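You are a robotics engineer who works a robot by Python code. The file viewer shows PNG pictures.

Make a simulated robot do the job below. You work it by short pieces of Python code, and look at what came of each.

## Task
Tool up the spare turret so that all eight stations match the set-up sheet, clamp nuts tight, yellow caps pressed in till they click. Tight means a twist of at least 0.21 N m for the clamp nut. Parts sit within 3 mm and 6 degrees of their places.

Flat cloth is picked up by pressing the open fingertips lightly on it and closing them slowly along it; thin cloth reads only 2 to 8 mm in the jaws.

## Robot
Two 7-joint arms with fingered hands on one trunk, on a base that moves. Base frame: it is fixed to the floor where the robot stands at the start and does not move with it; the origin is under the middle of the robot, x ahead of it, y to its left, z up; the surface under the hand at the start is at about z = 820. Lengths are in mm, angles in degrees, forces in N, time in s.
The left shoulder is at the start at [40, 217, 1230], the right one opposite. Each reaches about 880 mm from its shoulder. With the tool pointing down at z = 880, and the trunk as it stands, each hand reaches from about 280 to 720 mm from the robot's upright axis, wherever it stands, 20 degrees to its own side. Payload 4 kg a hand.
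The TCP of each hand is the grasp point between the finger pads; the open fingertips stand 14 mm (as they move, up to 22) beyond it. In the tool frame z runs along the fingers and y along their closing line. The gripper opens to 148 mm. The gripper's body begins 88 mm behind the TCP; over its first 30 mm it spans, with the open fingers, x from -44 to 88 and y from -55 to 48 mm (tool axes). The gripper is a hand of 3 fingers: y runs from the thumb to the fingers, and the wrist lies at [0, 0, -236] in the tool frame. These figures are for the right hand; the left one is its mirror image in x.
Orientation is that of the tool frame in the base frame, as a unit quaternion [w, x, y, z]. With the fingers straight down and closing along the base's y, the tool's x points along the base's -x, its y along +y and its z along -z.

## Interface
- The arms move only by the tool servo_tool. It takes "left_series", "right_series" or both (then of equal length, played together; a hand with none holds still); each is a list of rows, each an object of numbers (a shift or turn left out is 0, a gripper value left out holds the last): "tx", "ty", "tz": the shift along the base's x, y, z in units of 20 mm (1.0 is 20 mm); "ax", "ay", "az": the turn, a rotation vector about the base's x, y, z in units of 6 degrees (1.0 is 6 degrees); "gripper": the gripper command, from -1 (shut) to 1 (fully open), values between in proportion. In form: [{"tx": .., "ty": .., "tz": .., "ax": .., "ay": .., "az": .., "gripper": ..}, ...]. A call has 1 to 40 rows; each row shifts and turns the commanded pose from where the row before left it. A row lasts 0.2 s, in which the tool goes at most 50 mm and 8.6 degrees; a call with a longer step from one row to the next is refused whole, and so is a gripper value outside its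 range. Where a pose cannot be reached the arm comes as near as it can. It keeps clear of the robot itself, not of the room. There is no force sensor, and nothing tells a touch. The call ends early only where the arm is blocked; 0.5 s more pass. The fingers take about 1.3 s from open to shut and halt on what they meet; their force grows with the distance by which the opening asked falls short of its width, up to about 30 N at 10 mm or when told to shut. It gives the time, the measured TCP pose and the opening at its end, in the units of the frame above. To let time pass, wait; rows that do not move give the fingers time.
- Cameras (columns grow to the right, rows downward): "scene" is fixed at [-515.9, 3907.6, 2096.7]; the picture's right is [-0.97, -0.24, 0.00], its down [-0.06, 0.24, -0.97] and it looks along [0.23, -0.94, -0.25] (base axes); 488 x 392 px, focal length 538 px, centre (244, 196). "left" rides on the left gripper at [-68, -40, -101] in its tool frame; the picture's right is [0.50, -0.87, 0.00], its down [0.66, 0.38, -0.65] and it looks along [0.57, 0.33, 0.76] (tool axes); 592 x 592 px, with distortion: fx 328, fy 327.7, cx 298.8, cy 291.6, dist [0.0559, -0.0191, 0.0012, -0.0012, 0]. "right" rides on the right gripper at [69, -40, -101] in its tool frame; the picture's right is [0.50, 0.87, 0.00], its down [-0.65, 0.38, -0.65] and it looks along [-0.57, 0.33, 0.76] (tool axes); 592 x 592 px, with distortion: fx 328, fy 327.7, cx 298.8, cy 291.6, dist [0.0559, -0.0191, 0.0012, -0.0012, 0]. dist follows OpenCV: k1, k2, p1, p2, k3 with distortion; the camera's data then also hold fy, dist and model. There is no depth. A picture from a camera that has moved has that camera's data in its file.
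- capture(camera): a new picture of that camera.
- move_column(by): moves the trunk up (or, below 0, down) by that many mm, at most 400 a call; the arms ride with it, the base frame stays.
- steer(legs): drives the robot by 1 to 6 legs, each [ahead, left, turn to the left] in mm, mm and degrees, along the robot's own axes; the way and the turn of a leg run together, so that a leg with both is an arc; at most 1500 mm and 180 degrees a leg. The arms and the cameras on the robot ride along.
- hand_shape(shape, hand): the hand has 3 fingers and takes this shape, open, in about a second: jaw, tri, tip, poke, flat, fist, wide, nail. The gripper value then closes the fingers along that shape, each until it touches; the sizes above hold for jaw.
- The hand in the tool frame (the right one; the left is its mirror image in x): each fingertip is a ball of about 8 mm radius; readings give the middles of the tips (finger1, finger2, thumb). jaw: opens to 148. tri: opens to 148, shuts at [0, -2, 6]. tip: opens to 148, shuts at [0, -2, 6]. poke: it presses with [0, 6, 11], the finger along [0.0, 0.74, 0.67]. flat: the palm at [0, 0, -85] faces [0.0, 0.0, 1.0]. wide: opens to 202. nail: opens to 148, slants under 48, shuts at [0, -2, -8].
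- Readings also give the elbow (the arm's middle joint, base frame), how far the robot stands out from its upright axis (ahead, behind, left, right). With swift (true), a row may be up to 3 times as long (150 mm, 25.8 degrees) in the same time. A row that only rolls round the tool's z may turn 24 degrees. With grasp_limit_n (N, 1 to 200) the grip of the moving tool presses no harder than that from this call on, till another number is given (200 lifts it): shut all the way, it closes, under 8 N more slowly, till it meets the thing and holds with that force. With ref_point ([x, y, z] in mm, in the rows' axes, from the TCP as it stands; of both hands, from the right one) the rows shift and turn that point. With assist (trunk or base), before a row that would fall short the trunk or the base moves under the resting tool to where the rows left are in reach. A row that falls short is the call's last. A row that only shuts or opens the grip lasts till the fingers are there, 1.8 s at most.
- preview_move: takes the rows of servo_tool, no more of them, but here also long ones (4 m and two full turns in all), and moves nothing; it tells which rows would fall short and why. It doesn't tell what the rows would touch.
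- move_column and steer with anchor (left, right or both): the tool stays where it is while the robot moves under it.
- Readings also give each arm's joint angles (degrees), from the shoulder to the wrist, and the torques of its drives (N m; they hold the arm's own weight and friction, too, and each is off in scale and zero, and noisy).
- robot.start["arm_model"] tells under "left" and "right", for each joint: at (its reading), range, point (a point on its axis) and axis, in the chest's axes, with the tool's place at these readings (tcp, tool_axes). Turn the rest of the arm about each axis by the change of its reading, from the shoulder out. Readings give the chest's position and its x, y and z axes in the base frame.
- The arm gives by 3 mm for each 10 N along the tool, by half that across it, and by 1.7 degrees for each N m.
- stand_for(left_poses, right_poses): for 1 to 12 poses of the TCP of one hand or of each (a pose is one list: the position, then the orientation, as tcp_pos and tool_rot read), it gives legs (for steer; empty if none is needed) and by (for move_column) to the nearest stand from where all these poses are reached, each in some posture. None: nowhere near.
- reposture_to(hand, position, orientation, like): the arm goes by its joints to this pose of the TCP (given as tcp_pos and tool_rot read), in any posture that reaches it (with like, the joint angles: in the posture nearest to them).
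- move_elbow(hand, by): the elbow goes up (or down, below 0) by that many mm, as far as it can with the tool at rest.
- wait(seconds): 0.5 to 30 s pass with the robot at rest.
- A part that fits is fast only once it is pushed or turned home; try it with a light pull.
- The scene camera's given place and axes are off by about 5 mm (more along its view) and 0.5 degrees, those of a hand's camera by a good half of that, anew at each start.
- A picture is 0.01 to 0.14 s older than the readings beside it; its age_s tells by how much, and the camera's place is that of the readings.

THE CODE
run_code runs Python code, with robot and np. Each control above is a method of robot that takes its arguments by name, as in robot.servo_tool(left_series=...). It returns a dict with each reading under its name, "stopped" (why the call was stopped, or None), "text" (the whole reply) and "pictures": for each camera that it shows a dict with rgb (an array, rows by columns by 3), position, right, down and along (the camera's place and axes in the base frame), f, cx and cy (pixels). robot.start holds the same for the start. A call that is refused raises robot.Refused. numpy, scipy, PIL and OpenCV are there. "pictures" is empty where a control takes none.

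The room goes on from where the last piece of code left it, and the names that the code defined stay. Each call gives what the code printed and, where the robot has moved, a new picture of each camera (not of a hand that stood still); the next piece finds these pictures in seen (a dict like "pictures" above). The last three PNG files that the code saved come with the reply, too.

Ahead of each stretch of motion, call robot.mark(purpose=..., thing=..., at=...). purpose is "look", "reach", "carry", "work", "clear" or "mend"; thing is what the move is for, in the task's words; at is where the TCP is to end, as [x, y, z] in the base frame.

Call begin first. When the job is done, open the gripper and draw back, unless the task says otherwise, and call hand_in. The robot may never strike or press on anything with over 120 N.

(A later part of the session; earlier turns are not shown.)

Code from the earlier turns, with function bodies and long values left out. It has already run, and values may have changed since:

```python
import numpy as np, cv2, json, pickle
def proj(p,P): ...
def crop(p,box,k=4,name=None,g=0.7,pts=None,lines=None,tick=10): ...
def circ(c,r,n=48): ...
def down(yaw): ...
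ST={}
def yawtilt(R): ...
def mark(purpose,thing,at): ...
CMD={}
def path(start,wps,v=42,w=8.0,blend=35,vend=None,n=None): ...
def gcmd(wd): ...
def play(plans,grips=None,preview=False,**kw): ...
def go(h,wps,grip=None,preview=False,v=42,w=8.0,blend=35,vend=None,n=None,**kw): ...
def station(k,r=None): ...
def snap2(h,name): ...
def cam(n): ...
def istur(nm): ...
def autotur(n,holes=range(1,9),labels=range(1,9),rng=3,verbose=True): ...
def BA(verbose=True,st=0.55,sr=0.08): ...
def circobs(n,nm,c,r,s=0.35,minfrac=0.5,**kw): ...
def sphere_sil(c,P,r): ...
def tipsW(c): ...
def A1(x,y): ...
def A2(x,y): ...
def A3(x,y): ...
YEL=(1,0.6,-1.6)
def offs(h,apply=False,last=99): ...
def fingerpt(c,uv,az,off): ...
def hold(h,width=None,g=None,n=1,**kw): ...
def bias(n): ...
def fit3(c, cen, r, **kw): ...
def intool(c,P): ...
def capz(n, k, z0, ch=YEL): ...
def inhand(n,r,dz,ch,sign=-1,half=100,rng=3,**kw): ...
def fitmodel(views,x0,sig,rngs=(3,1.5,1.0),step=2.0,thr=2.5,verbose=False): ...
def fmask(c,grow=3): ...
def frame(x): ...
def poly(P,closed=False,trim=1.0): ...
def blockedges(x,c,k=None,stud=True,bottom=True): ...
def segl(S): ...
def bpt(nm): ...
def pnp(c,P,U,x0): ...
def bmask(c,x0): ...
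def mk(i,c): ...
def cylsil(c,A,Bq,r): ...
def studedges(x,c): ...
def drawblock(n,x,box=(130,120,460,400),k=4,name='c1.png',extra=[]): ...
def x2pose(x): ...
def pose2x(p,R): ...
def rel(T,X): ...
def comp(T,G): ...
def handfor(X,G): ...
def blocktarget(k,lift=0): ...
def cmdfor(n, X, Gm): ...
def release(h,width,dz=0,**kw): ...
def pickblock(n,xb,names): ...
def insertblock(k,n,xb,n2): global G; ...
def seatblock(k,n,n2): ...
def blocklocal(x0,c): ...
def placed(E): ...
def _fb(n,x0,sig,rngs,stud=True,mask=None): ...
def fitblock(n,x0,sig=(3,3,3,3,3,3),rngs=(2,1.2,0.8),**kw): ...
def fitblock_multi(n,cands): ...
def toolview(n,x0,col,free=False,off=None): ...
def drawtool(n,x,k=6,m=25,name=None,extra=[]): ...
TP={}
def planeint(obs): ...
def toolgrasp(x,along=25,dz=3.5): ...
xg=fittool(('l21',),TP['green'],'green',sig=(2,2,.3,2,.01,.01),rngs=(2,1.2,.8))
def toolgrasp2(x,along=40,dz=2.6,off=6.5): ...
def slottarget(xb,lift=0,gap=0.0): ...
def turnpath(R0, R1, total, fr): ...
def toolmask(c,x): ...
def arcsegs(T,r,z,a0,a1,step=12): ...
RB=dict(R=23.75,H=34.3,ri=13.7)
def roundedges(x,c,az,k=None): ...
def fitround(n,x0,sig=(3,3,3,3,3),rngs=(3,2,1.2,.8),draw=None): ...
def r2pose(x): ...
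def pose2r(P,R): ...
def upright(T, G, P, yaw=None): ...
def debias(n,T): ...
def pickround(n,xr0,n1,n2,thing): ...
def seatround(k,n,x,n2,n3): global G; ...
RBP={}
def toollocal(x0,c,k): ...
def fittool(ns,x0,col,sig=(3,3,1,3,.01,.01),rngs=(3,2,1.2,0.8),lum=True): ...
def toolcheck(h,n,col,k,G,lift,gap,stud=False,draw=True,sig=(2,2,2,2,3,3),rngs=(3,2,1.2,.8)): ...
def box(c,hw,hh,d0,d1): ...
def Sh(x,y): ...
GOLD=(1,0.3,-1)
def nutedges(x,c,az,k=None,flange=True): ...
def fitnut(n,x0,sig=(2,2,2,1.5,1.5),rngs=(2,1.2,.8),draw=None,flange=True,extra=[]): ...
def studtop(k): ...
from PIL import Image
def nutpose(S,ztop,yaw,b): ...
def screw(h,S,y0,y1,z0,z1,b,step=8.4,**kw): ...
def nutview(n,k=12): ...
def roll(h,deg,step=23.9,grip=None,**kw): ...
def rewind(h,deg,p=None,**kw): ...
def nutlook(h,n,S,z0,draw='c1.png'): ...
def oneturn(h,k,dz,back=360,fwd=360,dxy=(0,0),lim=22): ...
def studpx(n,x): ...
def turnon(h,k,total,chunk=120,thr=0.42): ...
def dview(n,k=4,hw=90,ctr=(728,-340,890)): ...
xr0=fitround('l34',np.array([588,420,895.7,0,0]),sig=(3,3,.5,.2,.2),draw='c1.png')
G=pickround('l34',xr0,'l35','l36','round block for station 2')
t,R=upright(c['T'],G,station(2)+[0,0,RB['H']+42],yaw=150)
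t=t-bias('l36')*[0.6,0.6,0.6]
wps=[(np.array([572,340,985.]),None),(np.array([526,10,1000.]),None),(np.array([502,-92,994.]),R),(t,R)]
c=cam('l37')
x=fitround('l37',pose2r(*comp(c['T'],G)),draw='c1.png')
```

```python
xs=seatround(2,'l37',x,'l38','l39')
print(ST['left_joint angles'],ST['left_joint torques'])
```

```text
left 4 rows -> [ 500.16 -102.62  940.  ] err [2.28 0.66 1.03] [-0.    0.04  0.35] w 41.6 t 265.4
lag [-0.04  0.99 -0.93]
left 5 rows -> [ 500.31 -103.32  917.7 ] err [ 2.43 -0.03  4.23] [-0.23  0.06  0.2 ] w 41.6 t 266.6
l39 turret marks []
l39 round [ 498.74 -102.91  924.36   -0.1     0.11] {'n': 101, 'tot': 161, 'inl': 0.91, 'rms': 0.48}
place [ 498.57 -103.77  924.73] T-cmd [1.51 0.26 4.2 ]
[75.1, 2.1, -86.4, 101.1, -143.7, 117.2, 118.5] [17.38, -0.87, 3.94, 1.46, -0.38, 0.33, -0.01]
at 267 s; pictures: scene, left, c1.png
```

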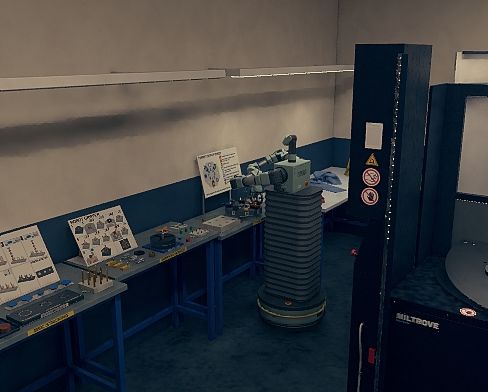

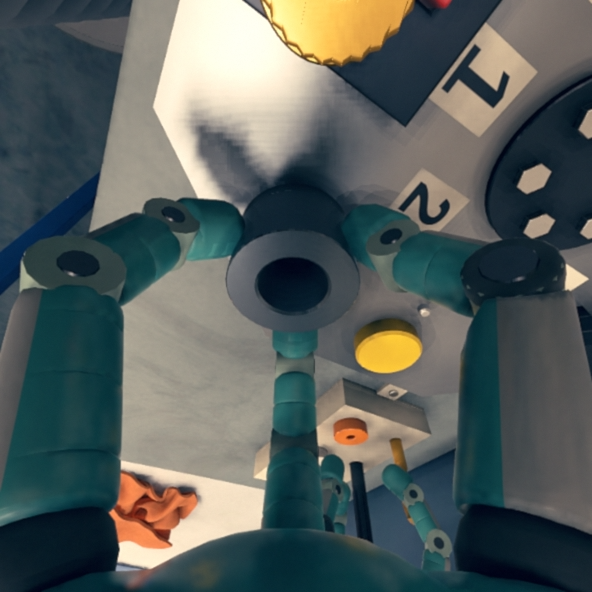

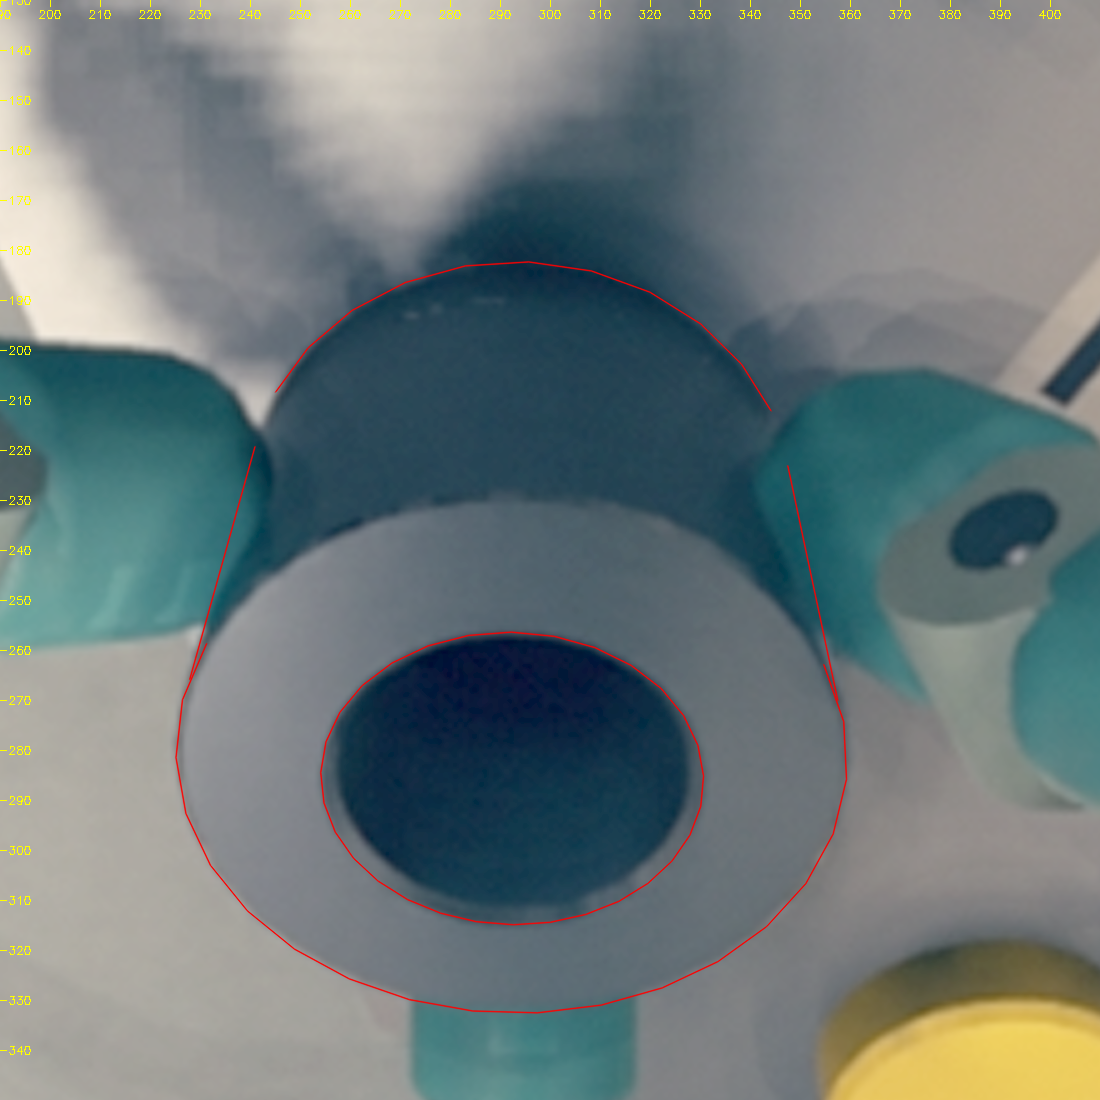

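```python
RBP[2]=np.array([498.6,-103.5,924.4]); print(RBP)
h='left'; p,R=CMD[h]
tg,Rg=toolgrasp2(TP['green'],dz=3.5); print(TP['green'],tg,yawtilt(Rg))
t=tg+[-1,-0.5,42]
mark('clear','round block of station 2',p+[0,0,45])
release(h,60,dz=3,grasp_limit_n=200)
mark('reach','green tool',t)
wps=[(p+[0,0,52],None),(t*[1,1,0]+[-8,-14,968],Rg),(t,Rg)]
n=len(path(CMD[h],wps,blend=24,vend=0.5))
P=path(CMD[h],wps,blend=24,vend=0.5)
print([np.round(q[0]).tolist() for q in P])
import dis
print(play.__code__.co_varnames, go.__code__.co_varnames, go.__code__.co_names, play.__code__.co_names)
```

```text
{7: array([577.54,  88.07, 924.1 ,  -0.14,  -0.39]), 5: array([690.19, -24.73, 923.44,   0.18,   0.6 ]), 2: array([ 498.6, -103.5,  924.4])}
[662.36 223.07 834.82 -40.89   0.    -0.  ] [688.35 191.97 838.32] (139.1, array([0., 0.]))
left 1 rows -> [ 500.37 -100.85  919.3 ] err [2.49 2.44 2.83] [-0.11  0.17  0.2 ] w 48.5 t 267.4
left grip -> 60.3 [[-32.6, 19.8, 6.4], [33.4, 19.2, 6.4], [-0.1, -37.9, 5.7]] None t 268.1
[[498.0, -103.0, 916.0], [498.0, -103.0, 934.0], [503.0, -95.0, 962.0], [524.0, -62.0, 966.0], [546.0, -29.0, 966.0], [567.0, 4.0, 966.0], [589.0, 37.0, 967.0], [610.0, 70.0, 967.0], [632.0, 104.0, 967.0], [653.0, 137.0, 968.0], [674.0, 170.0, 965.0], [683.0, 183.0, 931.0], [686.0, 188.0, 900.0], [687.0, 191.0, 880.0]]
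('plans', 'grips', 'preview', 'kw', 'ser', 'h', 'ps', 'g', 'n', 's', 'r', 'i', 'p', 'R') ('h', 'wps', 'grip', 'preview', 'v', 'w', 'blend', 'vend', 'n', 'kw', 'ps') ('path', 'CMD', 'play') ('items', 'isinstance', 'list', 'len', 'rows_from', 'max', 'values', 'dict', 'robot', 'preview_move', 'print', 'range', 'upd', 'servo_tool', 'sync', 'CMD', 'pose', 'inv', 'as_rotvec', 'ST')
at 268 s; pictures: scene, left
```

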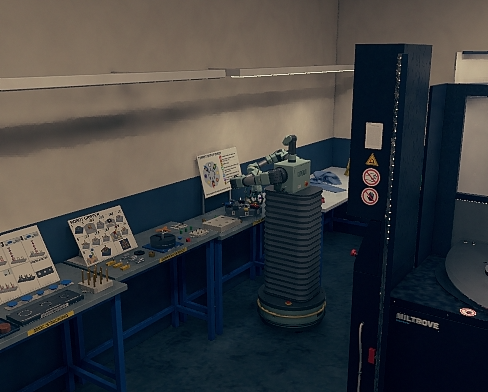

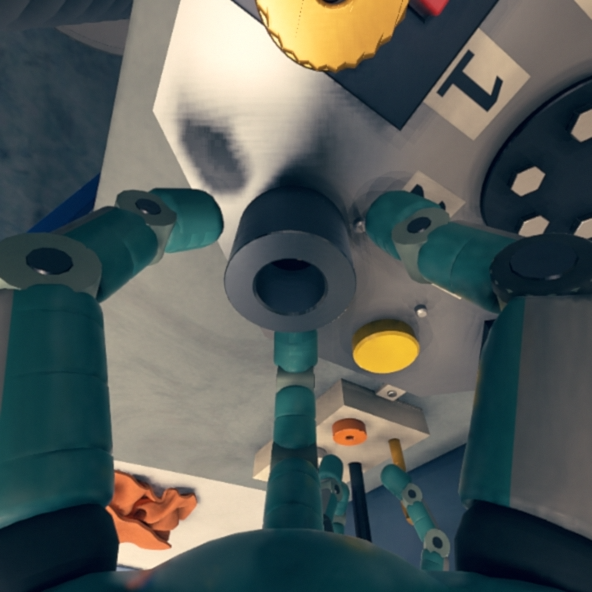

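```python
n=len(P)-1
r=play({h:P},grips={h:[gcmd(60)]*2+[gcmd(38)]*(n-2)})
snap2(h,'l40'); autotur('l40'); BA(0)
xg=fittool(('l40',),TP['green'],'green',sig=(3,3,.5,3,.01,.01))
drawtool('l40',xg,name='c1.png'); print(bias('l40'),ST['left_shape'],ST['left_joint angles'])
```

```text
Traceback (most recent call last):
  File "code113", line 2, in <module>
    r=play({h:P},grips={h:[gcmd(60)]*2+[gcmd(38)]*(n-2)})
IndexError: list index out of range
at 268 s; pictures: none, as the robot has not moved
```

```python
r=play({h:P},grips={h:[gcmd(60)]*3+[gcmd(38)]*(len(P)-3)})
snap2(h,'l40'); autotur('l40'); BA(0)
xg=fittool(('l40',),TP['green'],'green',sig=(3,3,.5,3,.01,.01))
drawtool('l40',xg,name='c1.png'); print(bias('l40'),ST['left_shape'],ST['left_joint angles'])
```

```text
left 13 rows -> [688.87 193.48 883.9 ] err [1.53 2.   3.58] [0.02 0.11 0.22] w 37.8 t 271.6
l40 turret marks []
green ('l40',) [662.09 222.16 833.74 -40.98   0.     0.  ] {'n': 292, 'tot': 372, 'inl': 0.81, 'rms': 0.55}
[0.9  1.56 2.53] jaw [78.2, 32.2, -88.8, 76.2, -129.2, 99.2, 63.2]
at 272 s; pictures: scene, left, c1.png
```

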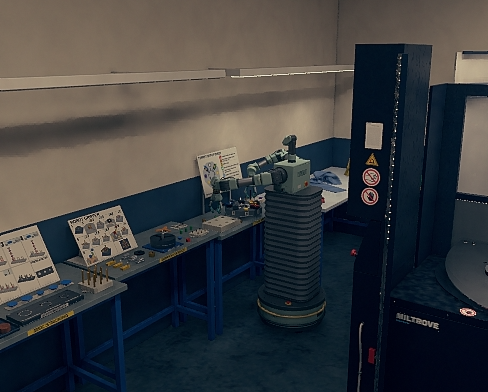

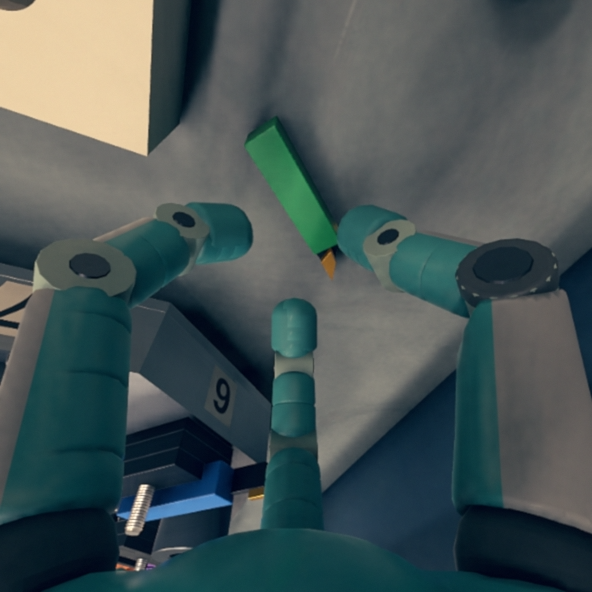

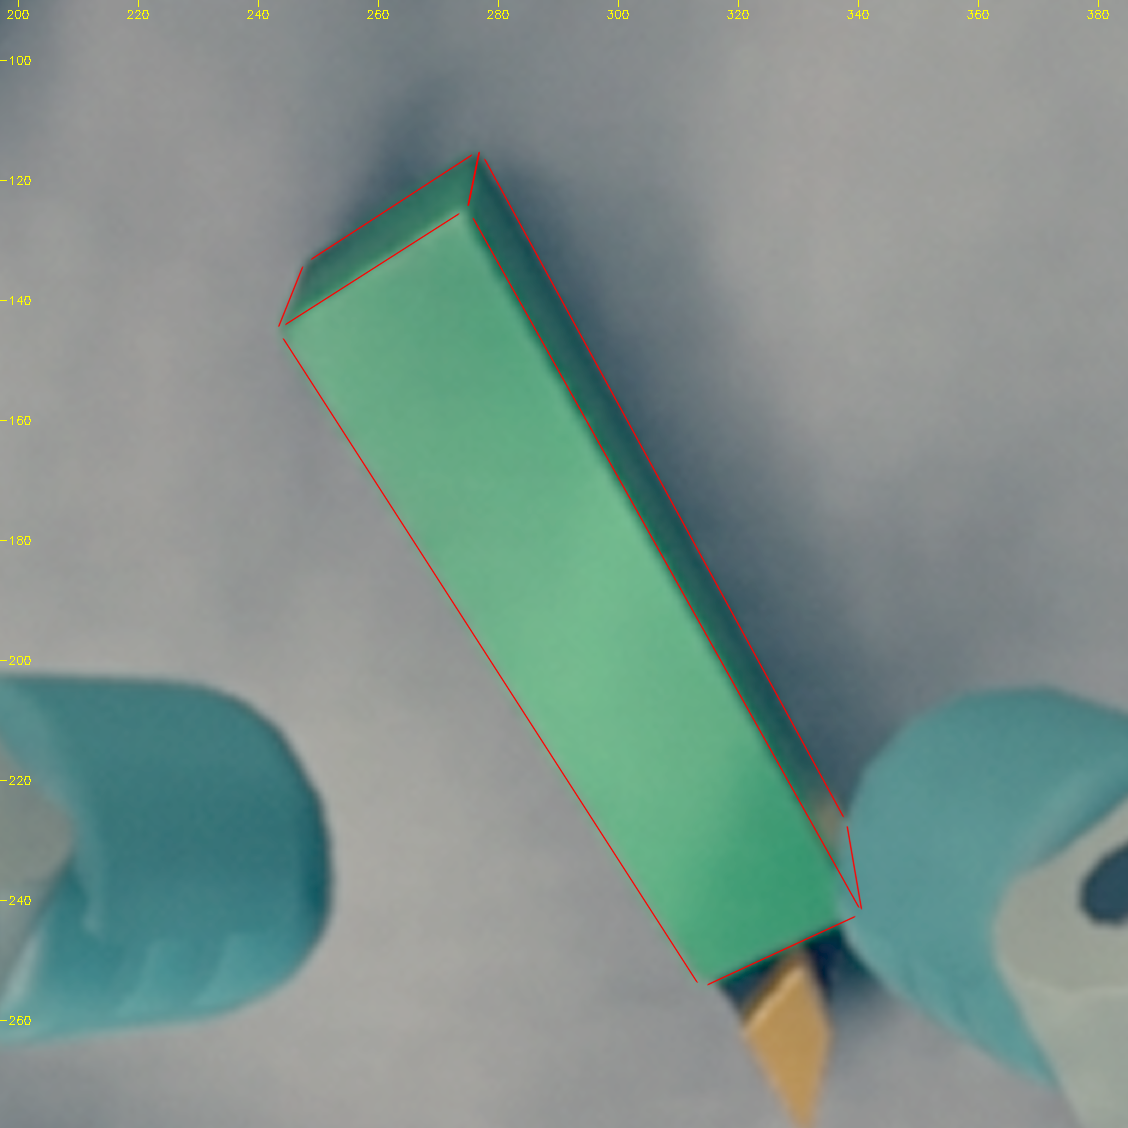

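```python
xg2=np.r_[662.2,222.5,834.5,-40.95,0,0]
tg,Rg=toolgrasp2(xg2,dz=3.5); t=tg-[0.9,1.4,2.0]
mark('reach','green tool',t)
go(h,[(t+[0,0,20],Rg),(t,Rg)],v=16,blend=6,vend=0.5)
snap2(h,'l41'); c=cam('l41')
xg=fittool(('l41',),xg2,'green',sig=(3,3,2,3,.01,.01))
drawtool('l41',xg,name='c1.png'); print(bias('l41'),'tcp in tool',x2pose(xg)[1].inv().apply(c['T'][0]-xg[:3]))
```

```text
left 5 rows -> [688.99 191.39 837.5 ] err [1.74 1.42 1.5 ] [0.02 0.11 0.28] w 37.8 t 273.1
green ('l41',) [662.38 223.03 834.42 -41.06   0.    -0.  ] {'n': 328, 'tot': 372, 'inl': 0.83, 'rms': 0.52}
[1.24 0.7  1.42] tcp in tool [40.94 -7.25  3.  ]
at 273 s; pictures: scene, left, c1.png
```

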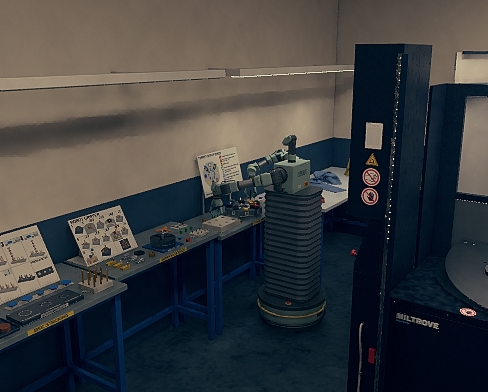

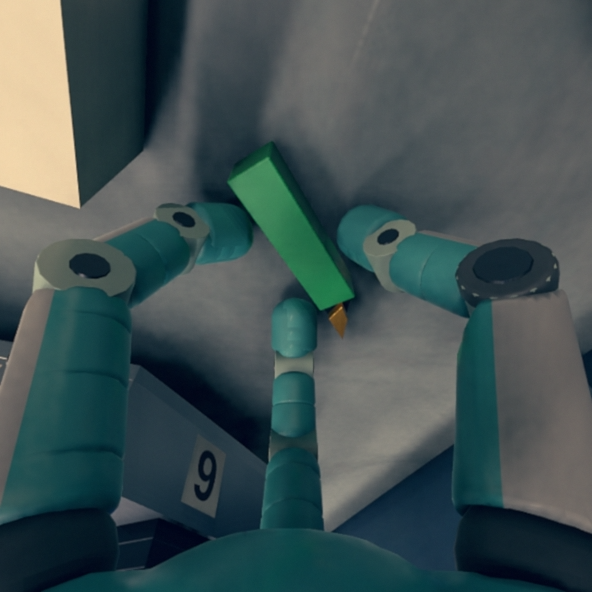

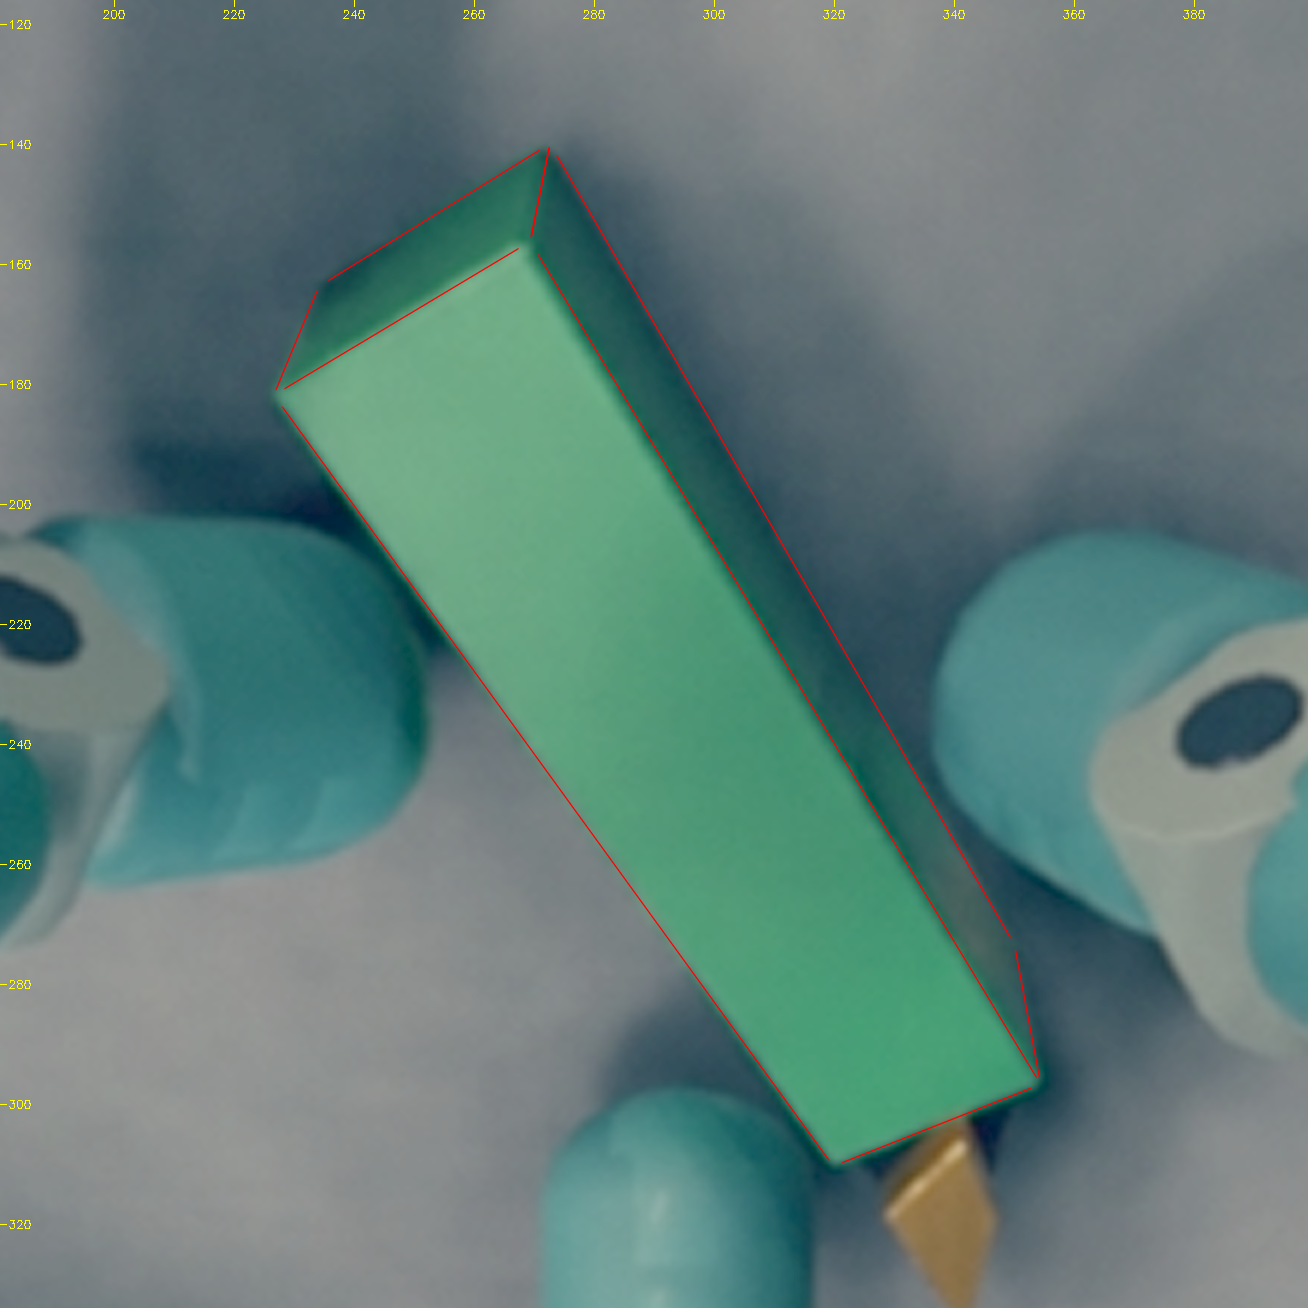

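```python
print(GOLD,YEL)
ims=[]
for n in ['r55','l37','l39','r49']:
    c=cam(n); u=proj(c,np.array([669.6,-288.8,856])); hw=45 if n=='r55' else 30
    L=[circ(np.array([669.6,-288.8,860]),17),circ(np.array([669.6,-288.8,848.5]),17)]
    im=crop(c,(u[0]-hw,u[1]-hw,u[0]+hw,u[1]+hw),630//(2*hw),None,g=0.6,lines=L); ims.append(cv2.resize(im,(630,630)))
Image.fromarray(np.vstack([np.hstack(ims[:2]),np.hstack(ims[2:])])).save('c1.png')
```

```text
(1, 0.3, -1) (1, 0.6, -1.6)
at 273 s; pictures: c1.png
```

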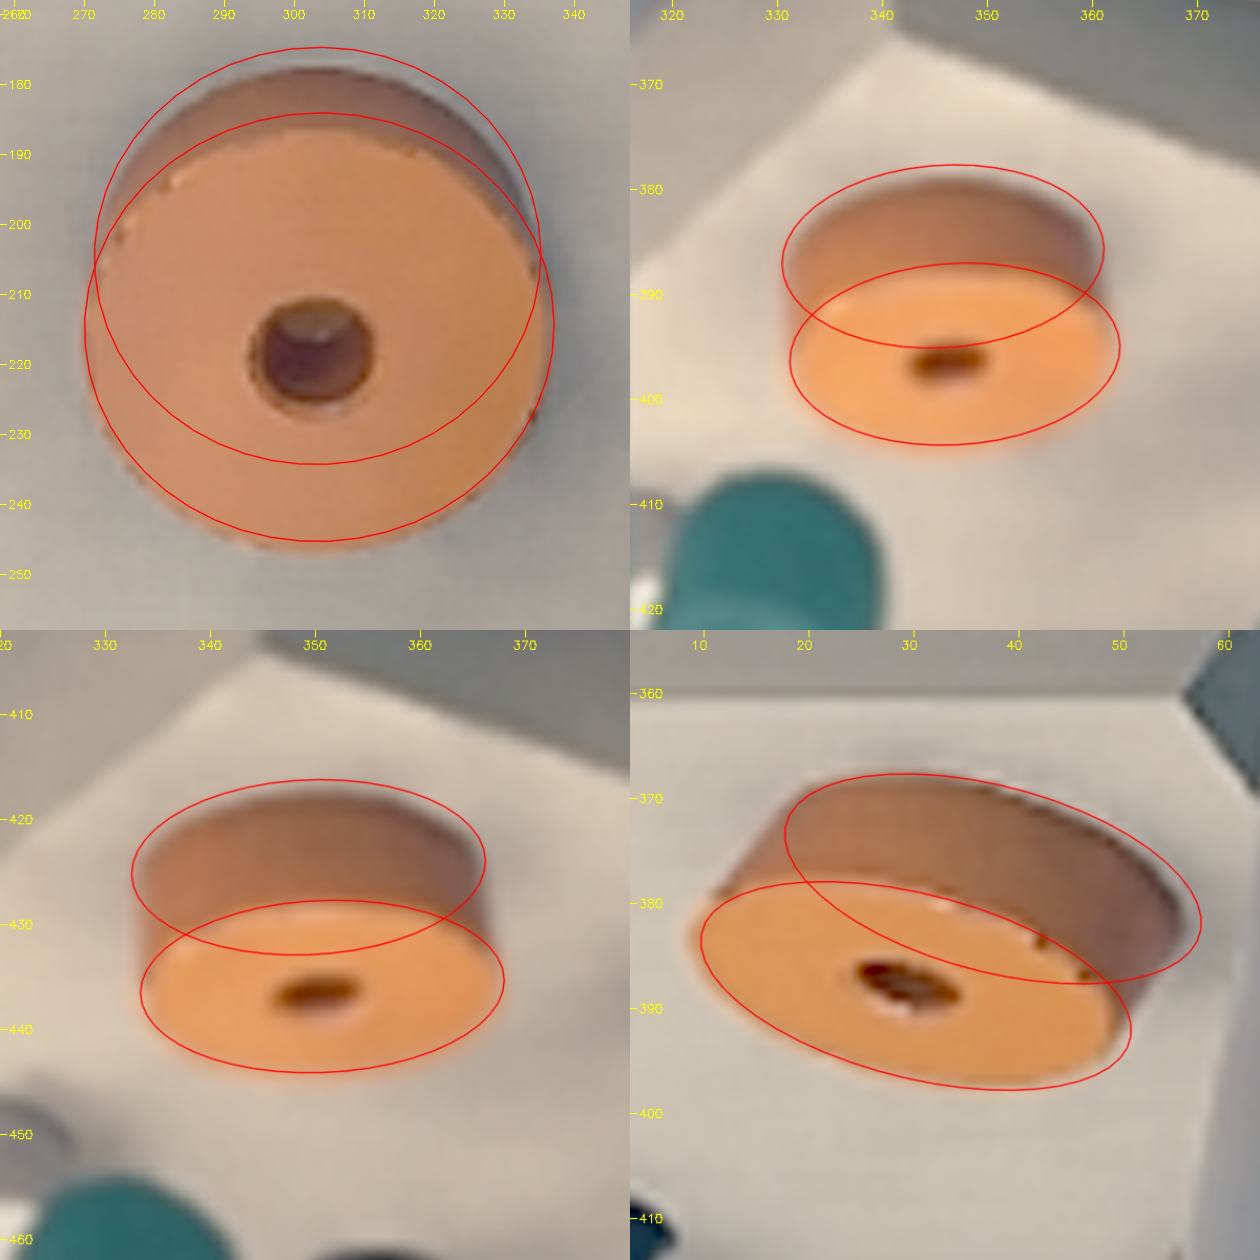

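```python
ORA=(1,-0.2,-0.8); PUR=(0.5,-1.2,0.8)
SL={'R':16.9,'H':11.5}; SRI={'orange':4.7,'white':6.7,'purple':8.7}; SCH={'orange':ORA,'white':None,'purple':PUR}
def sleeveedges(x,c,az,col,k=None,ri=None):
    k=k or SL; T=frame([x[0],x[1],x[2],0,x[3],x[4]]); ri=ri or SRI[col]
    S=arcsegs(T,k['R'],0,az+85,az+275)+arcsegs(T,k['R'],-k['H'],az-65,az+65)+cylsil(c,T((0,0,-1)),T((0,0,-k['H']+1)),k['R'])
    E=list(S)+arcsegs(T,k['R']-0.15,0,az-60,az+60)+arcsegs(T,ri,0,0,360,20)
    if SCH[col] is not None: E+=[s+(0,SCH[col]) for s in S]
    return E
def azof(c,x): d=c['position']-np.array(x[:3]); return np.degrees(np.arctan2(d[1],d[0]))
V=[]
x0=np.array([669.4,-289.8,860.,16.9,11.5,4.7])
for n in ['r55','r55','l37','l39','r49','r45','r1']:
    c=cam(n); V.append((c,lambda x,c=c,az=azof(c,x0):sleeveedges([x[0],x[1],x[2],0,0],c,az,'orange',dict(R=x[3],H=x[4]),x[5])))
xs,info=fitmodel(V,x0,(2,2,2,1,2,1),rngs=(2,1.2,.8),step=1.2); print(xs,info)
def fitsleeve(n,x0,col,sig=(2,2,2,2,2),rngs=(2,1.2,.8),draw=None,extra=[]):
    c=bmask(cam(n),None); az=azof(c,x0)
    x,info=fitmodel([(c,lambda x:sleeveedges(x,c,az,col))],np.array(x0,float),sig,rngs=rngs,step=1.2,thr=2)
    print(n,col,'sleeve',x,{k:v for k,v in info.items() if k!='sd'},'tool',intool(c,x[:3]))
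    if draw:
        u=proj(c,x[:3]); crop(c,(u[0]-70,u[1]-85,u[0]+70,u[1]+55),8,draw,g=0.6,lines=segl(sleeveedges(x,c,az,col))+extra)
    return x
SL=dict(R=xs[3],H=xs[4]); SRI['orange']=xs[5]
xo=fitsleeve('r55',np.r_[xs[:3],0,0],'orange',sig=(2,2,.5,.1,.1),draw='c1.png'); print(bias('r55'))
```

```text
[ 669.53 -289.85  860.11   16.88   10.79    4.23] {'n': 1477, 'tot': 1512, 'inl': 0.9, 'rms': 0.45, 'sd': array([0.02, 0.03, 0.04, 0.02, 0.06, 0.05])}
r55 orange sleeve [ 669.47 -289.83  860.23   -0.04   -0.03] {'n': 212, 'tot': 216, 'inl': 0.91, 'rms': 0.44} tool [ 0.34 -0.23 44.78]
[ 0.17 -1.53  0.01]
at 273 s; pictures: c1.png
```

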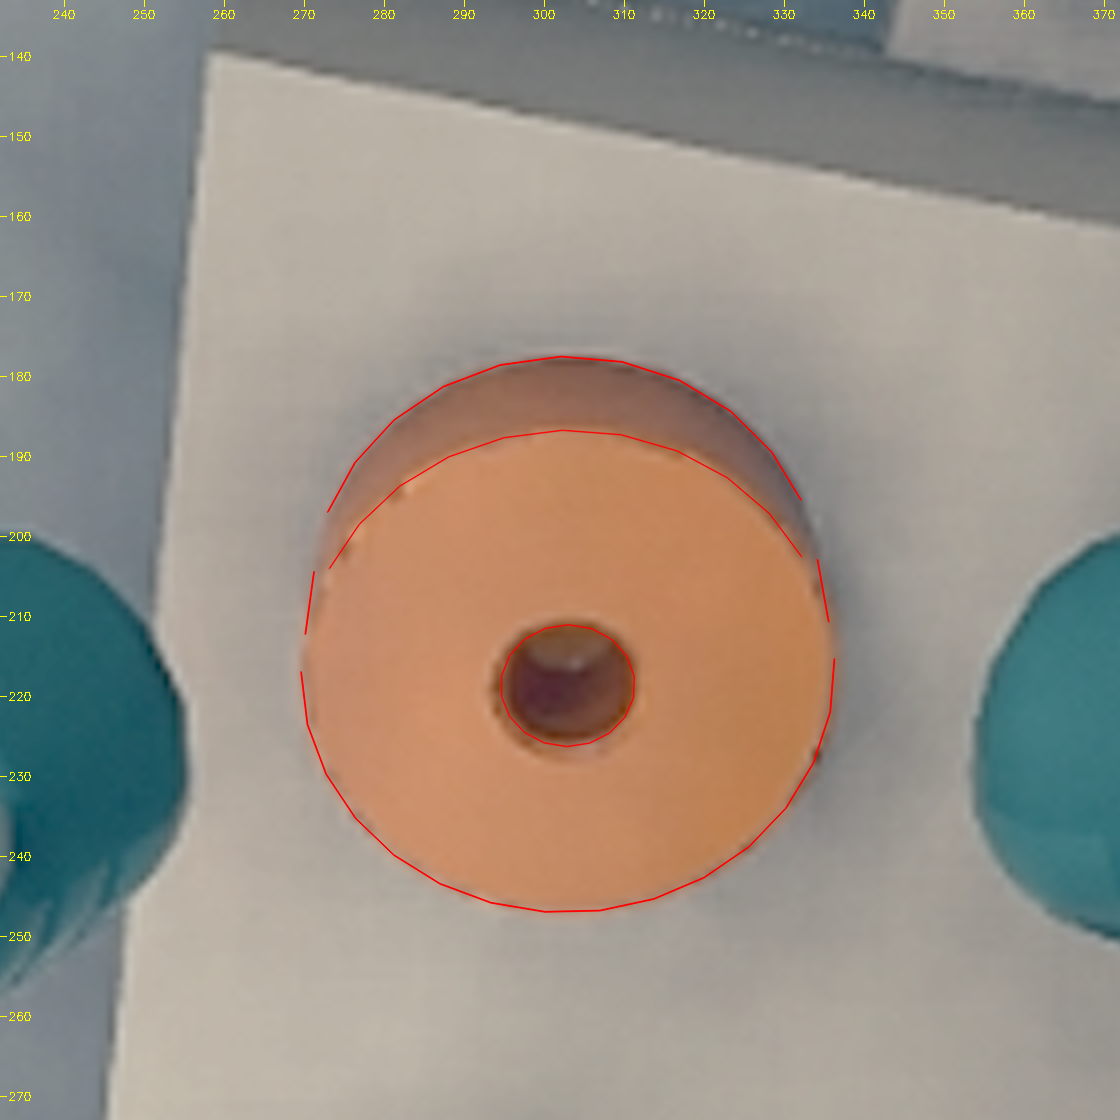

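```python
h='right'
t=np.r_[xo[:2],863.8]-[0.2,-1.0,0]
mark('reach','orange sleeve',t)
go(h,[(t+[0,0,20],None),(t,None)],v=16,blend=6,vend=0.4)
snap2(h,'r56'); c=cam('r56'); x=fitsleeve('r56',xo,'orange',sig=(2,2,2,.1,.1),draw='c2.png'); print(bias('r56'),c['tips'].tolist(),ST['right_joint torques'])
```

```text
right 5 rows -> [ 670.82 -289.95  865.6 ] err [ 1.55 -1.12  1.8 ] [0.16 0.16 0.31] w 45.9 t 274.3
r56 orange sleeve [ 669.54 -288.79  860.48   -0.16   -0.06] {'n': 210, 'tot': 216, 'inl': 0.92, 'rms': 0.41} tool [ 0.73 -0.92  4.66]
[ 0.9  -0.96  1.34] [[26.6, 16.5, 5.9], [-26.1, 15.3, 6.1], [-0.3, -31.5, 5.8]] [16.68, -0.87, 5.57, 0.04, -0.13, -0.16, 0.23]
at 274 s; pictures: scene, right, c2.png
```

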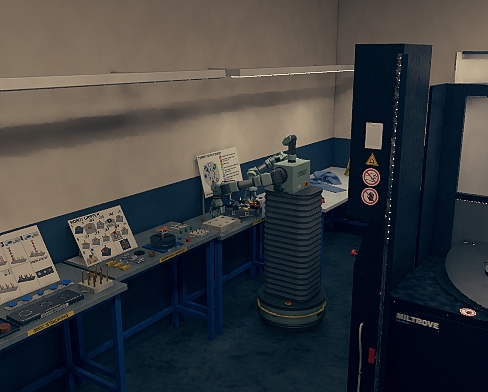

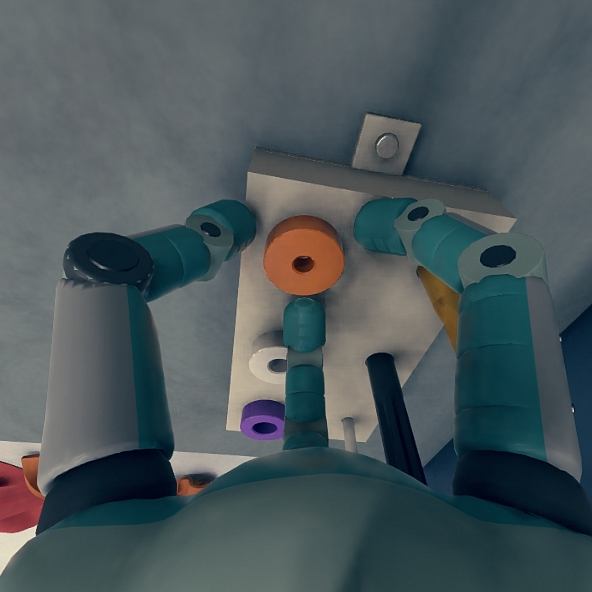

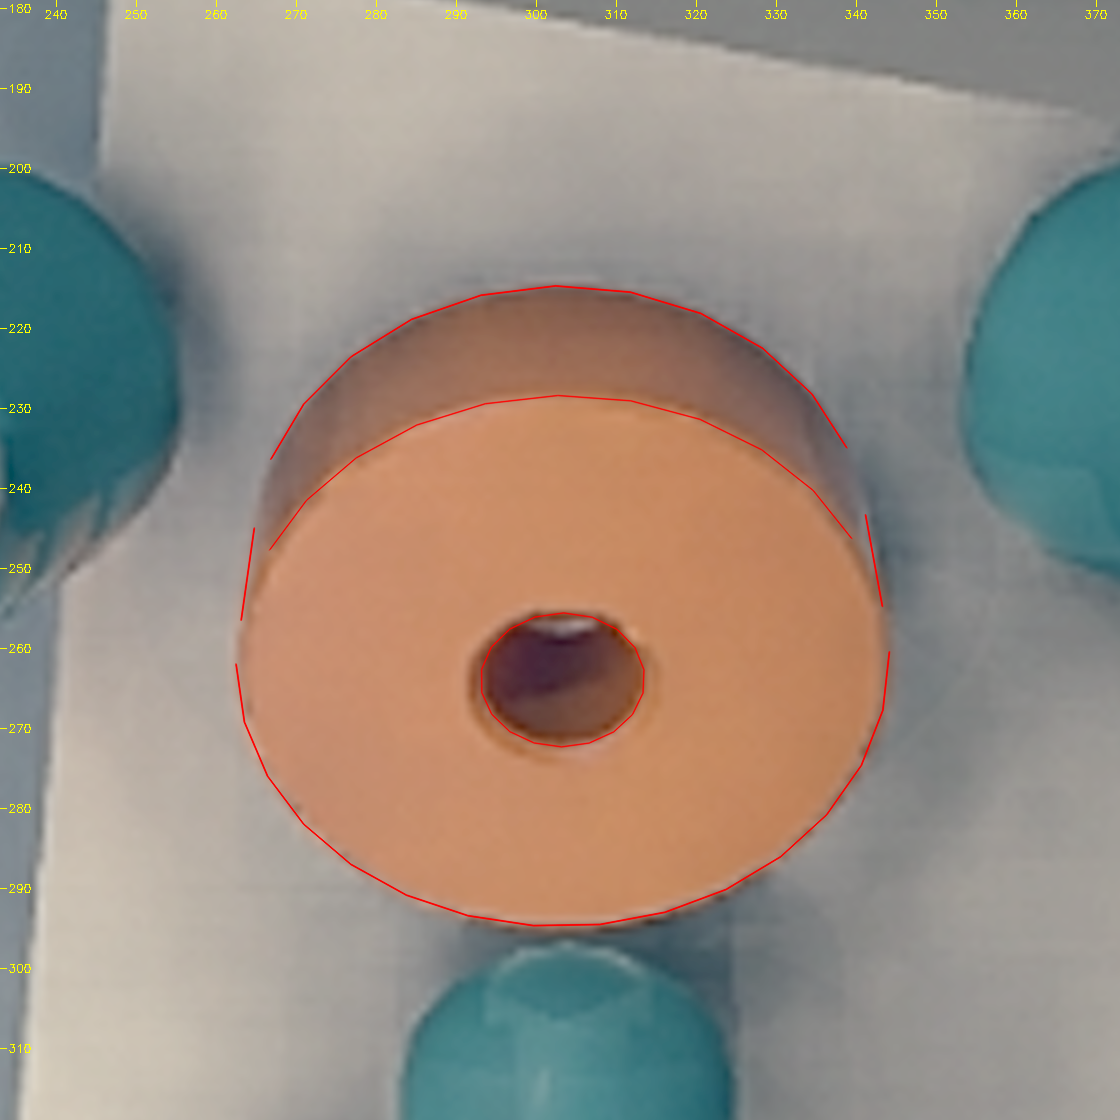

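```python
d=x[:3]-c['T'][0]; t=CMD[h][0]+[d[0],d[1],-2.0]
mark('reach','orange sleeve',t)
go(h,[(t,None)],v=4)
snap2(h,'r57'); x=fitsleeve('r57',x,'orange',sig=(2,2,2,.1,.1)); print(bias('r57'),ST['right_joint torques'])
hold(h,g=-1,grasp_limit_n=18)
snap2(h,'r58'); c=cam('r58'); x=fitsleeve('r58',x,'orange',sig=(2,2,2,1,1),draw='c2.png'); GS=rel(c['T'],r2pose(x))
```

```text
right 2 rows -> [ 671.92 -288.28  866.2 ] err [ 3.28 -0.45  4.4 ] [ 0.08 -0.08  0.31] w 46.6 t 275.1
r57 orange sleeve [ 669.78 -288.26  860.04   -0.26   -0.09] {'n': 207, 'tot': 216, 'inl': 0.93, 'rms': 0.38} tool [ 0.05 -0.75  4.28]
[ 1.82 -0.74  2.52] [15.54, -1.75, 4.85, 0.47, 0.09, 0.03, 0.26]
right grip -> 29.0 [[17.2, 10.0, 5.9], [-19.1, 11.5, 6.3], [-0.2, -22.0, 6.2]] None t 276.3
r58 orange sleeve [ 669.31 -289.34  859.76   -0.84   -0.34] {'n': 145, 'tot': 216, 'inl': 0.94, 'rms': 0.3} tool [-1.21 -0.4   4.6 ]
at 276 s; pictures: scene, right, c2.png
```

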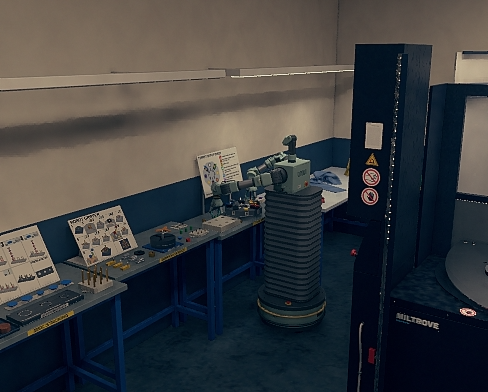

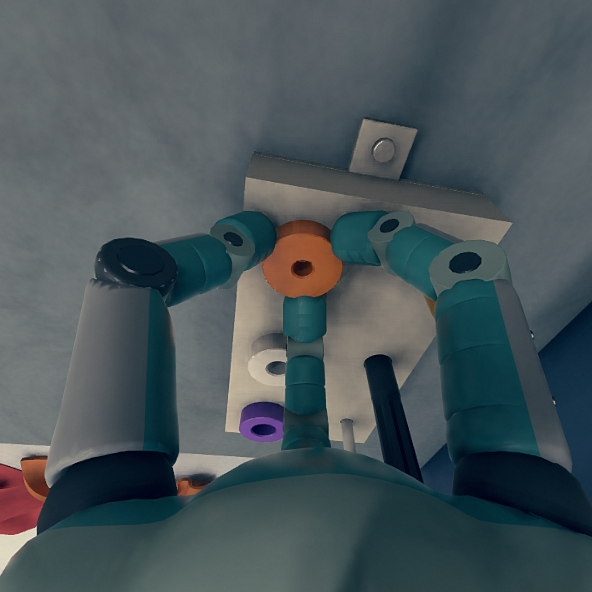

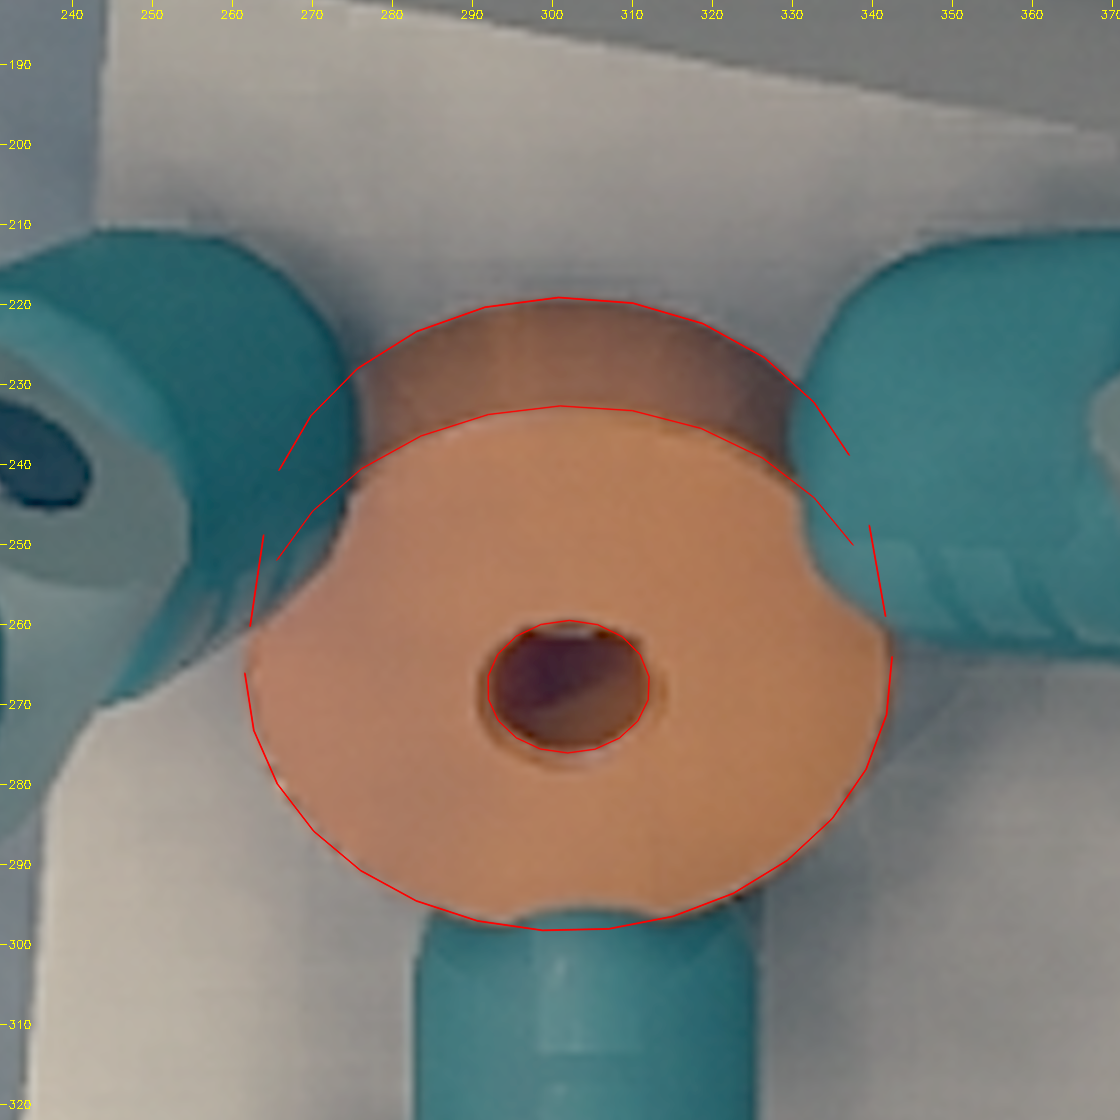

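```python
p=CMD[h][0]
mark('carry','orange sleeve',p+[0,0,46])
go(h,[(p+[0.5,0,14],None)],v=6,vend=1.0)
snap2(h,'r59'); c=cam('r59'); x=fitsleeve('r59',pose2r(*comp(c['T'],GS)),'orange',sig=(2,2,2,1.5,1.5),draw='c2.png'); print(c['tips'].tolist(),bias('r59'))
if intool(c,x[:3])[2]<6.0:
    go(h,[(p+[0.5,0,46],None)],v=12,vend=0.8)
    snap2(h,'r60'); c=cam('r60'); x=fitsleeve('r60',pose2r(*comp(c['T'],GS)),'orange',sig=(2,2,2,1.5,1.5),draw='c1.png'); print(c['tips'].tolist(),bias('r60'))
```

```text
right 4 rows -> [ 671.47 -289.4   875.5 ] err [ 2.33 -1.57 -0.3 ] [0.16 0.32 0.41] w 28.7 t 277.6
r59 orange sleeve [ 669.99 -289.8   871.44    0.18   -0.16] {'n': 140, 'tot': 216, 'inl': 0.92, 'rms': 0.4} tool [-0.88 -0.19  4.26]
[[17.2, 10.2, 5.7], [-19.2, 11.8, 4.7], [-0.3, -20.8, 5.5]] [ 1.34 -1.23 -0.1 ]
right 4 rows -> [ 671.47 -287.05  908.1 ] err [2.33 0.77 0.3 ] [0.08 0.41 0.41] w 28.7 t 279.6
r60 orange sleeve [ 669.97 -288.42  904.19   -0.28   -0.28] {'n': 141, 'tot': 216, 'inl': 0.92, 'rms': 0.34} tool [-0.89 -0.14  4.2 ]
[[17.2, 10.2, 5.7], [-19.2, 11.8, 4.7], [-0.3, -20.8, 5.5]] [1.29 0.19 0.6 ]
at 280 s; pictures: scene, right, c2.png, c1.png
```

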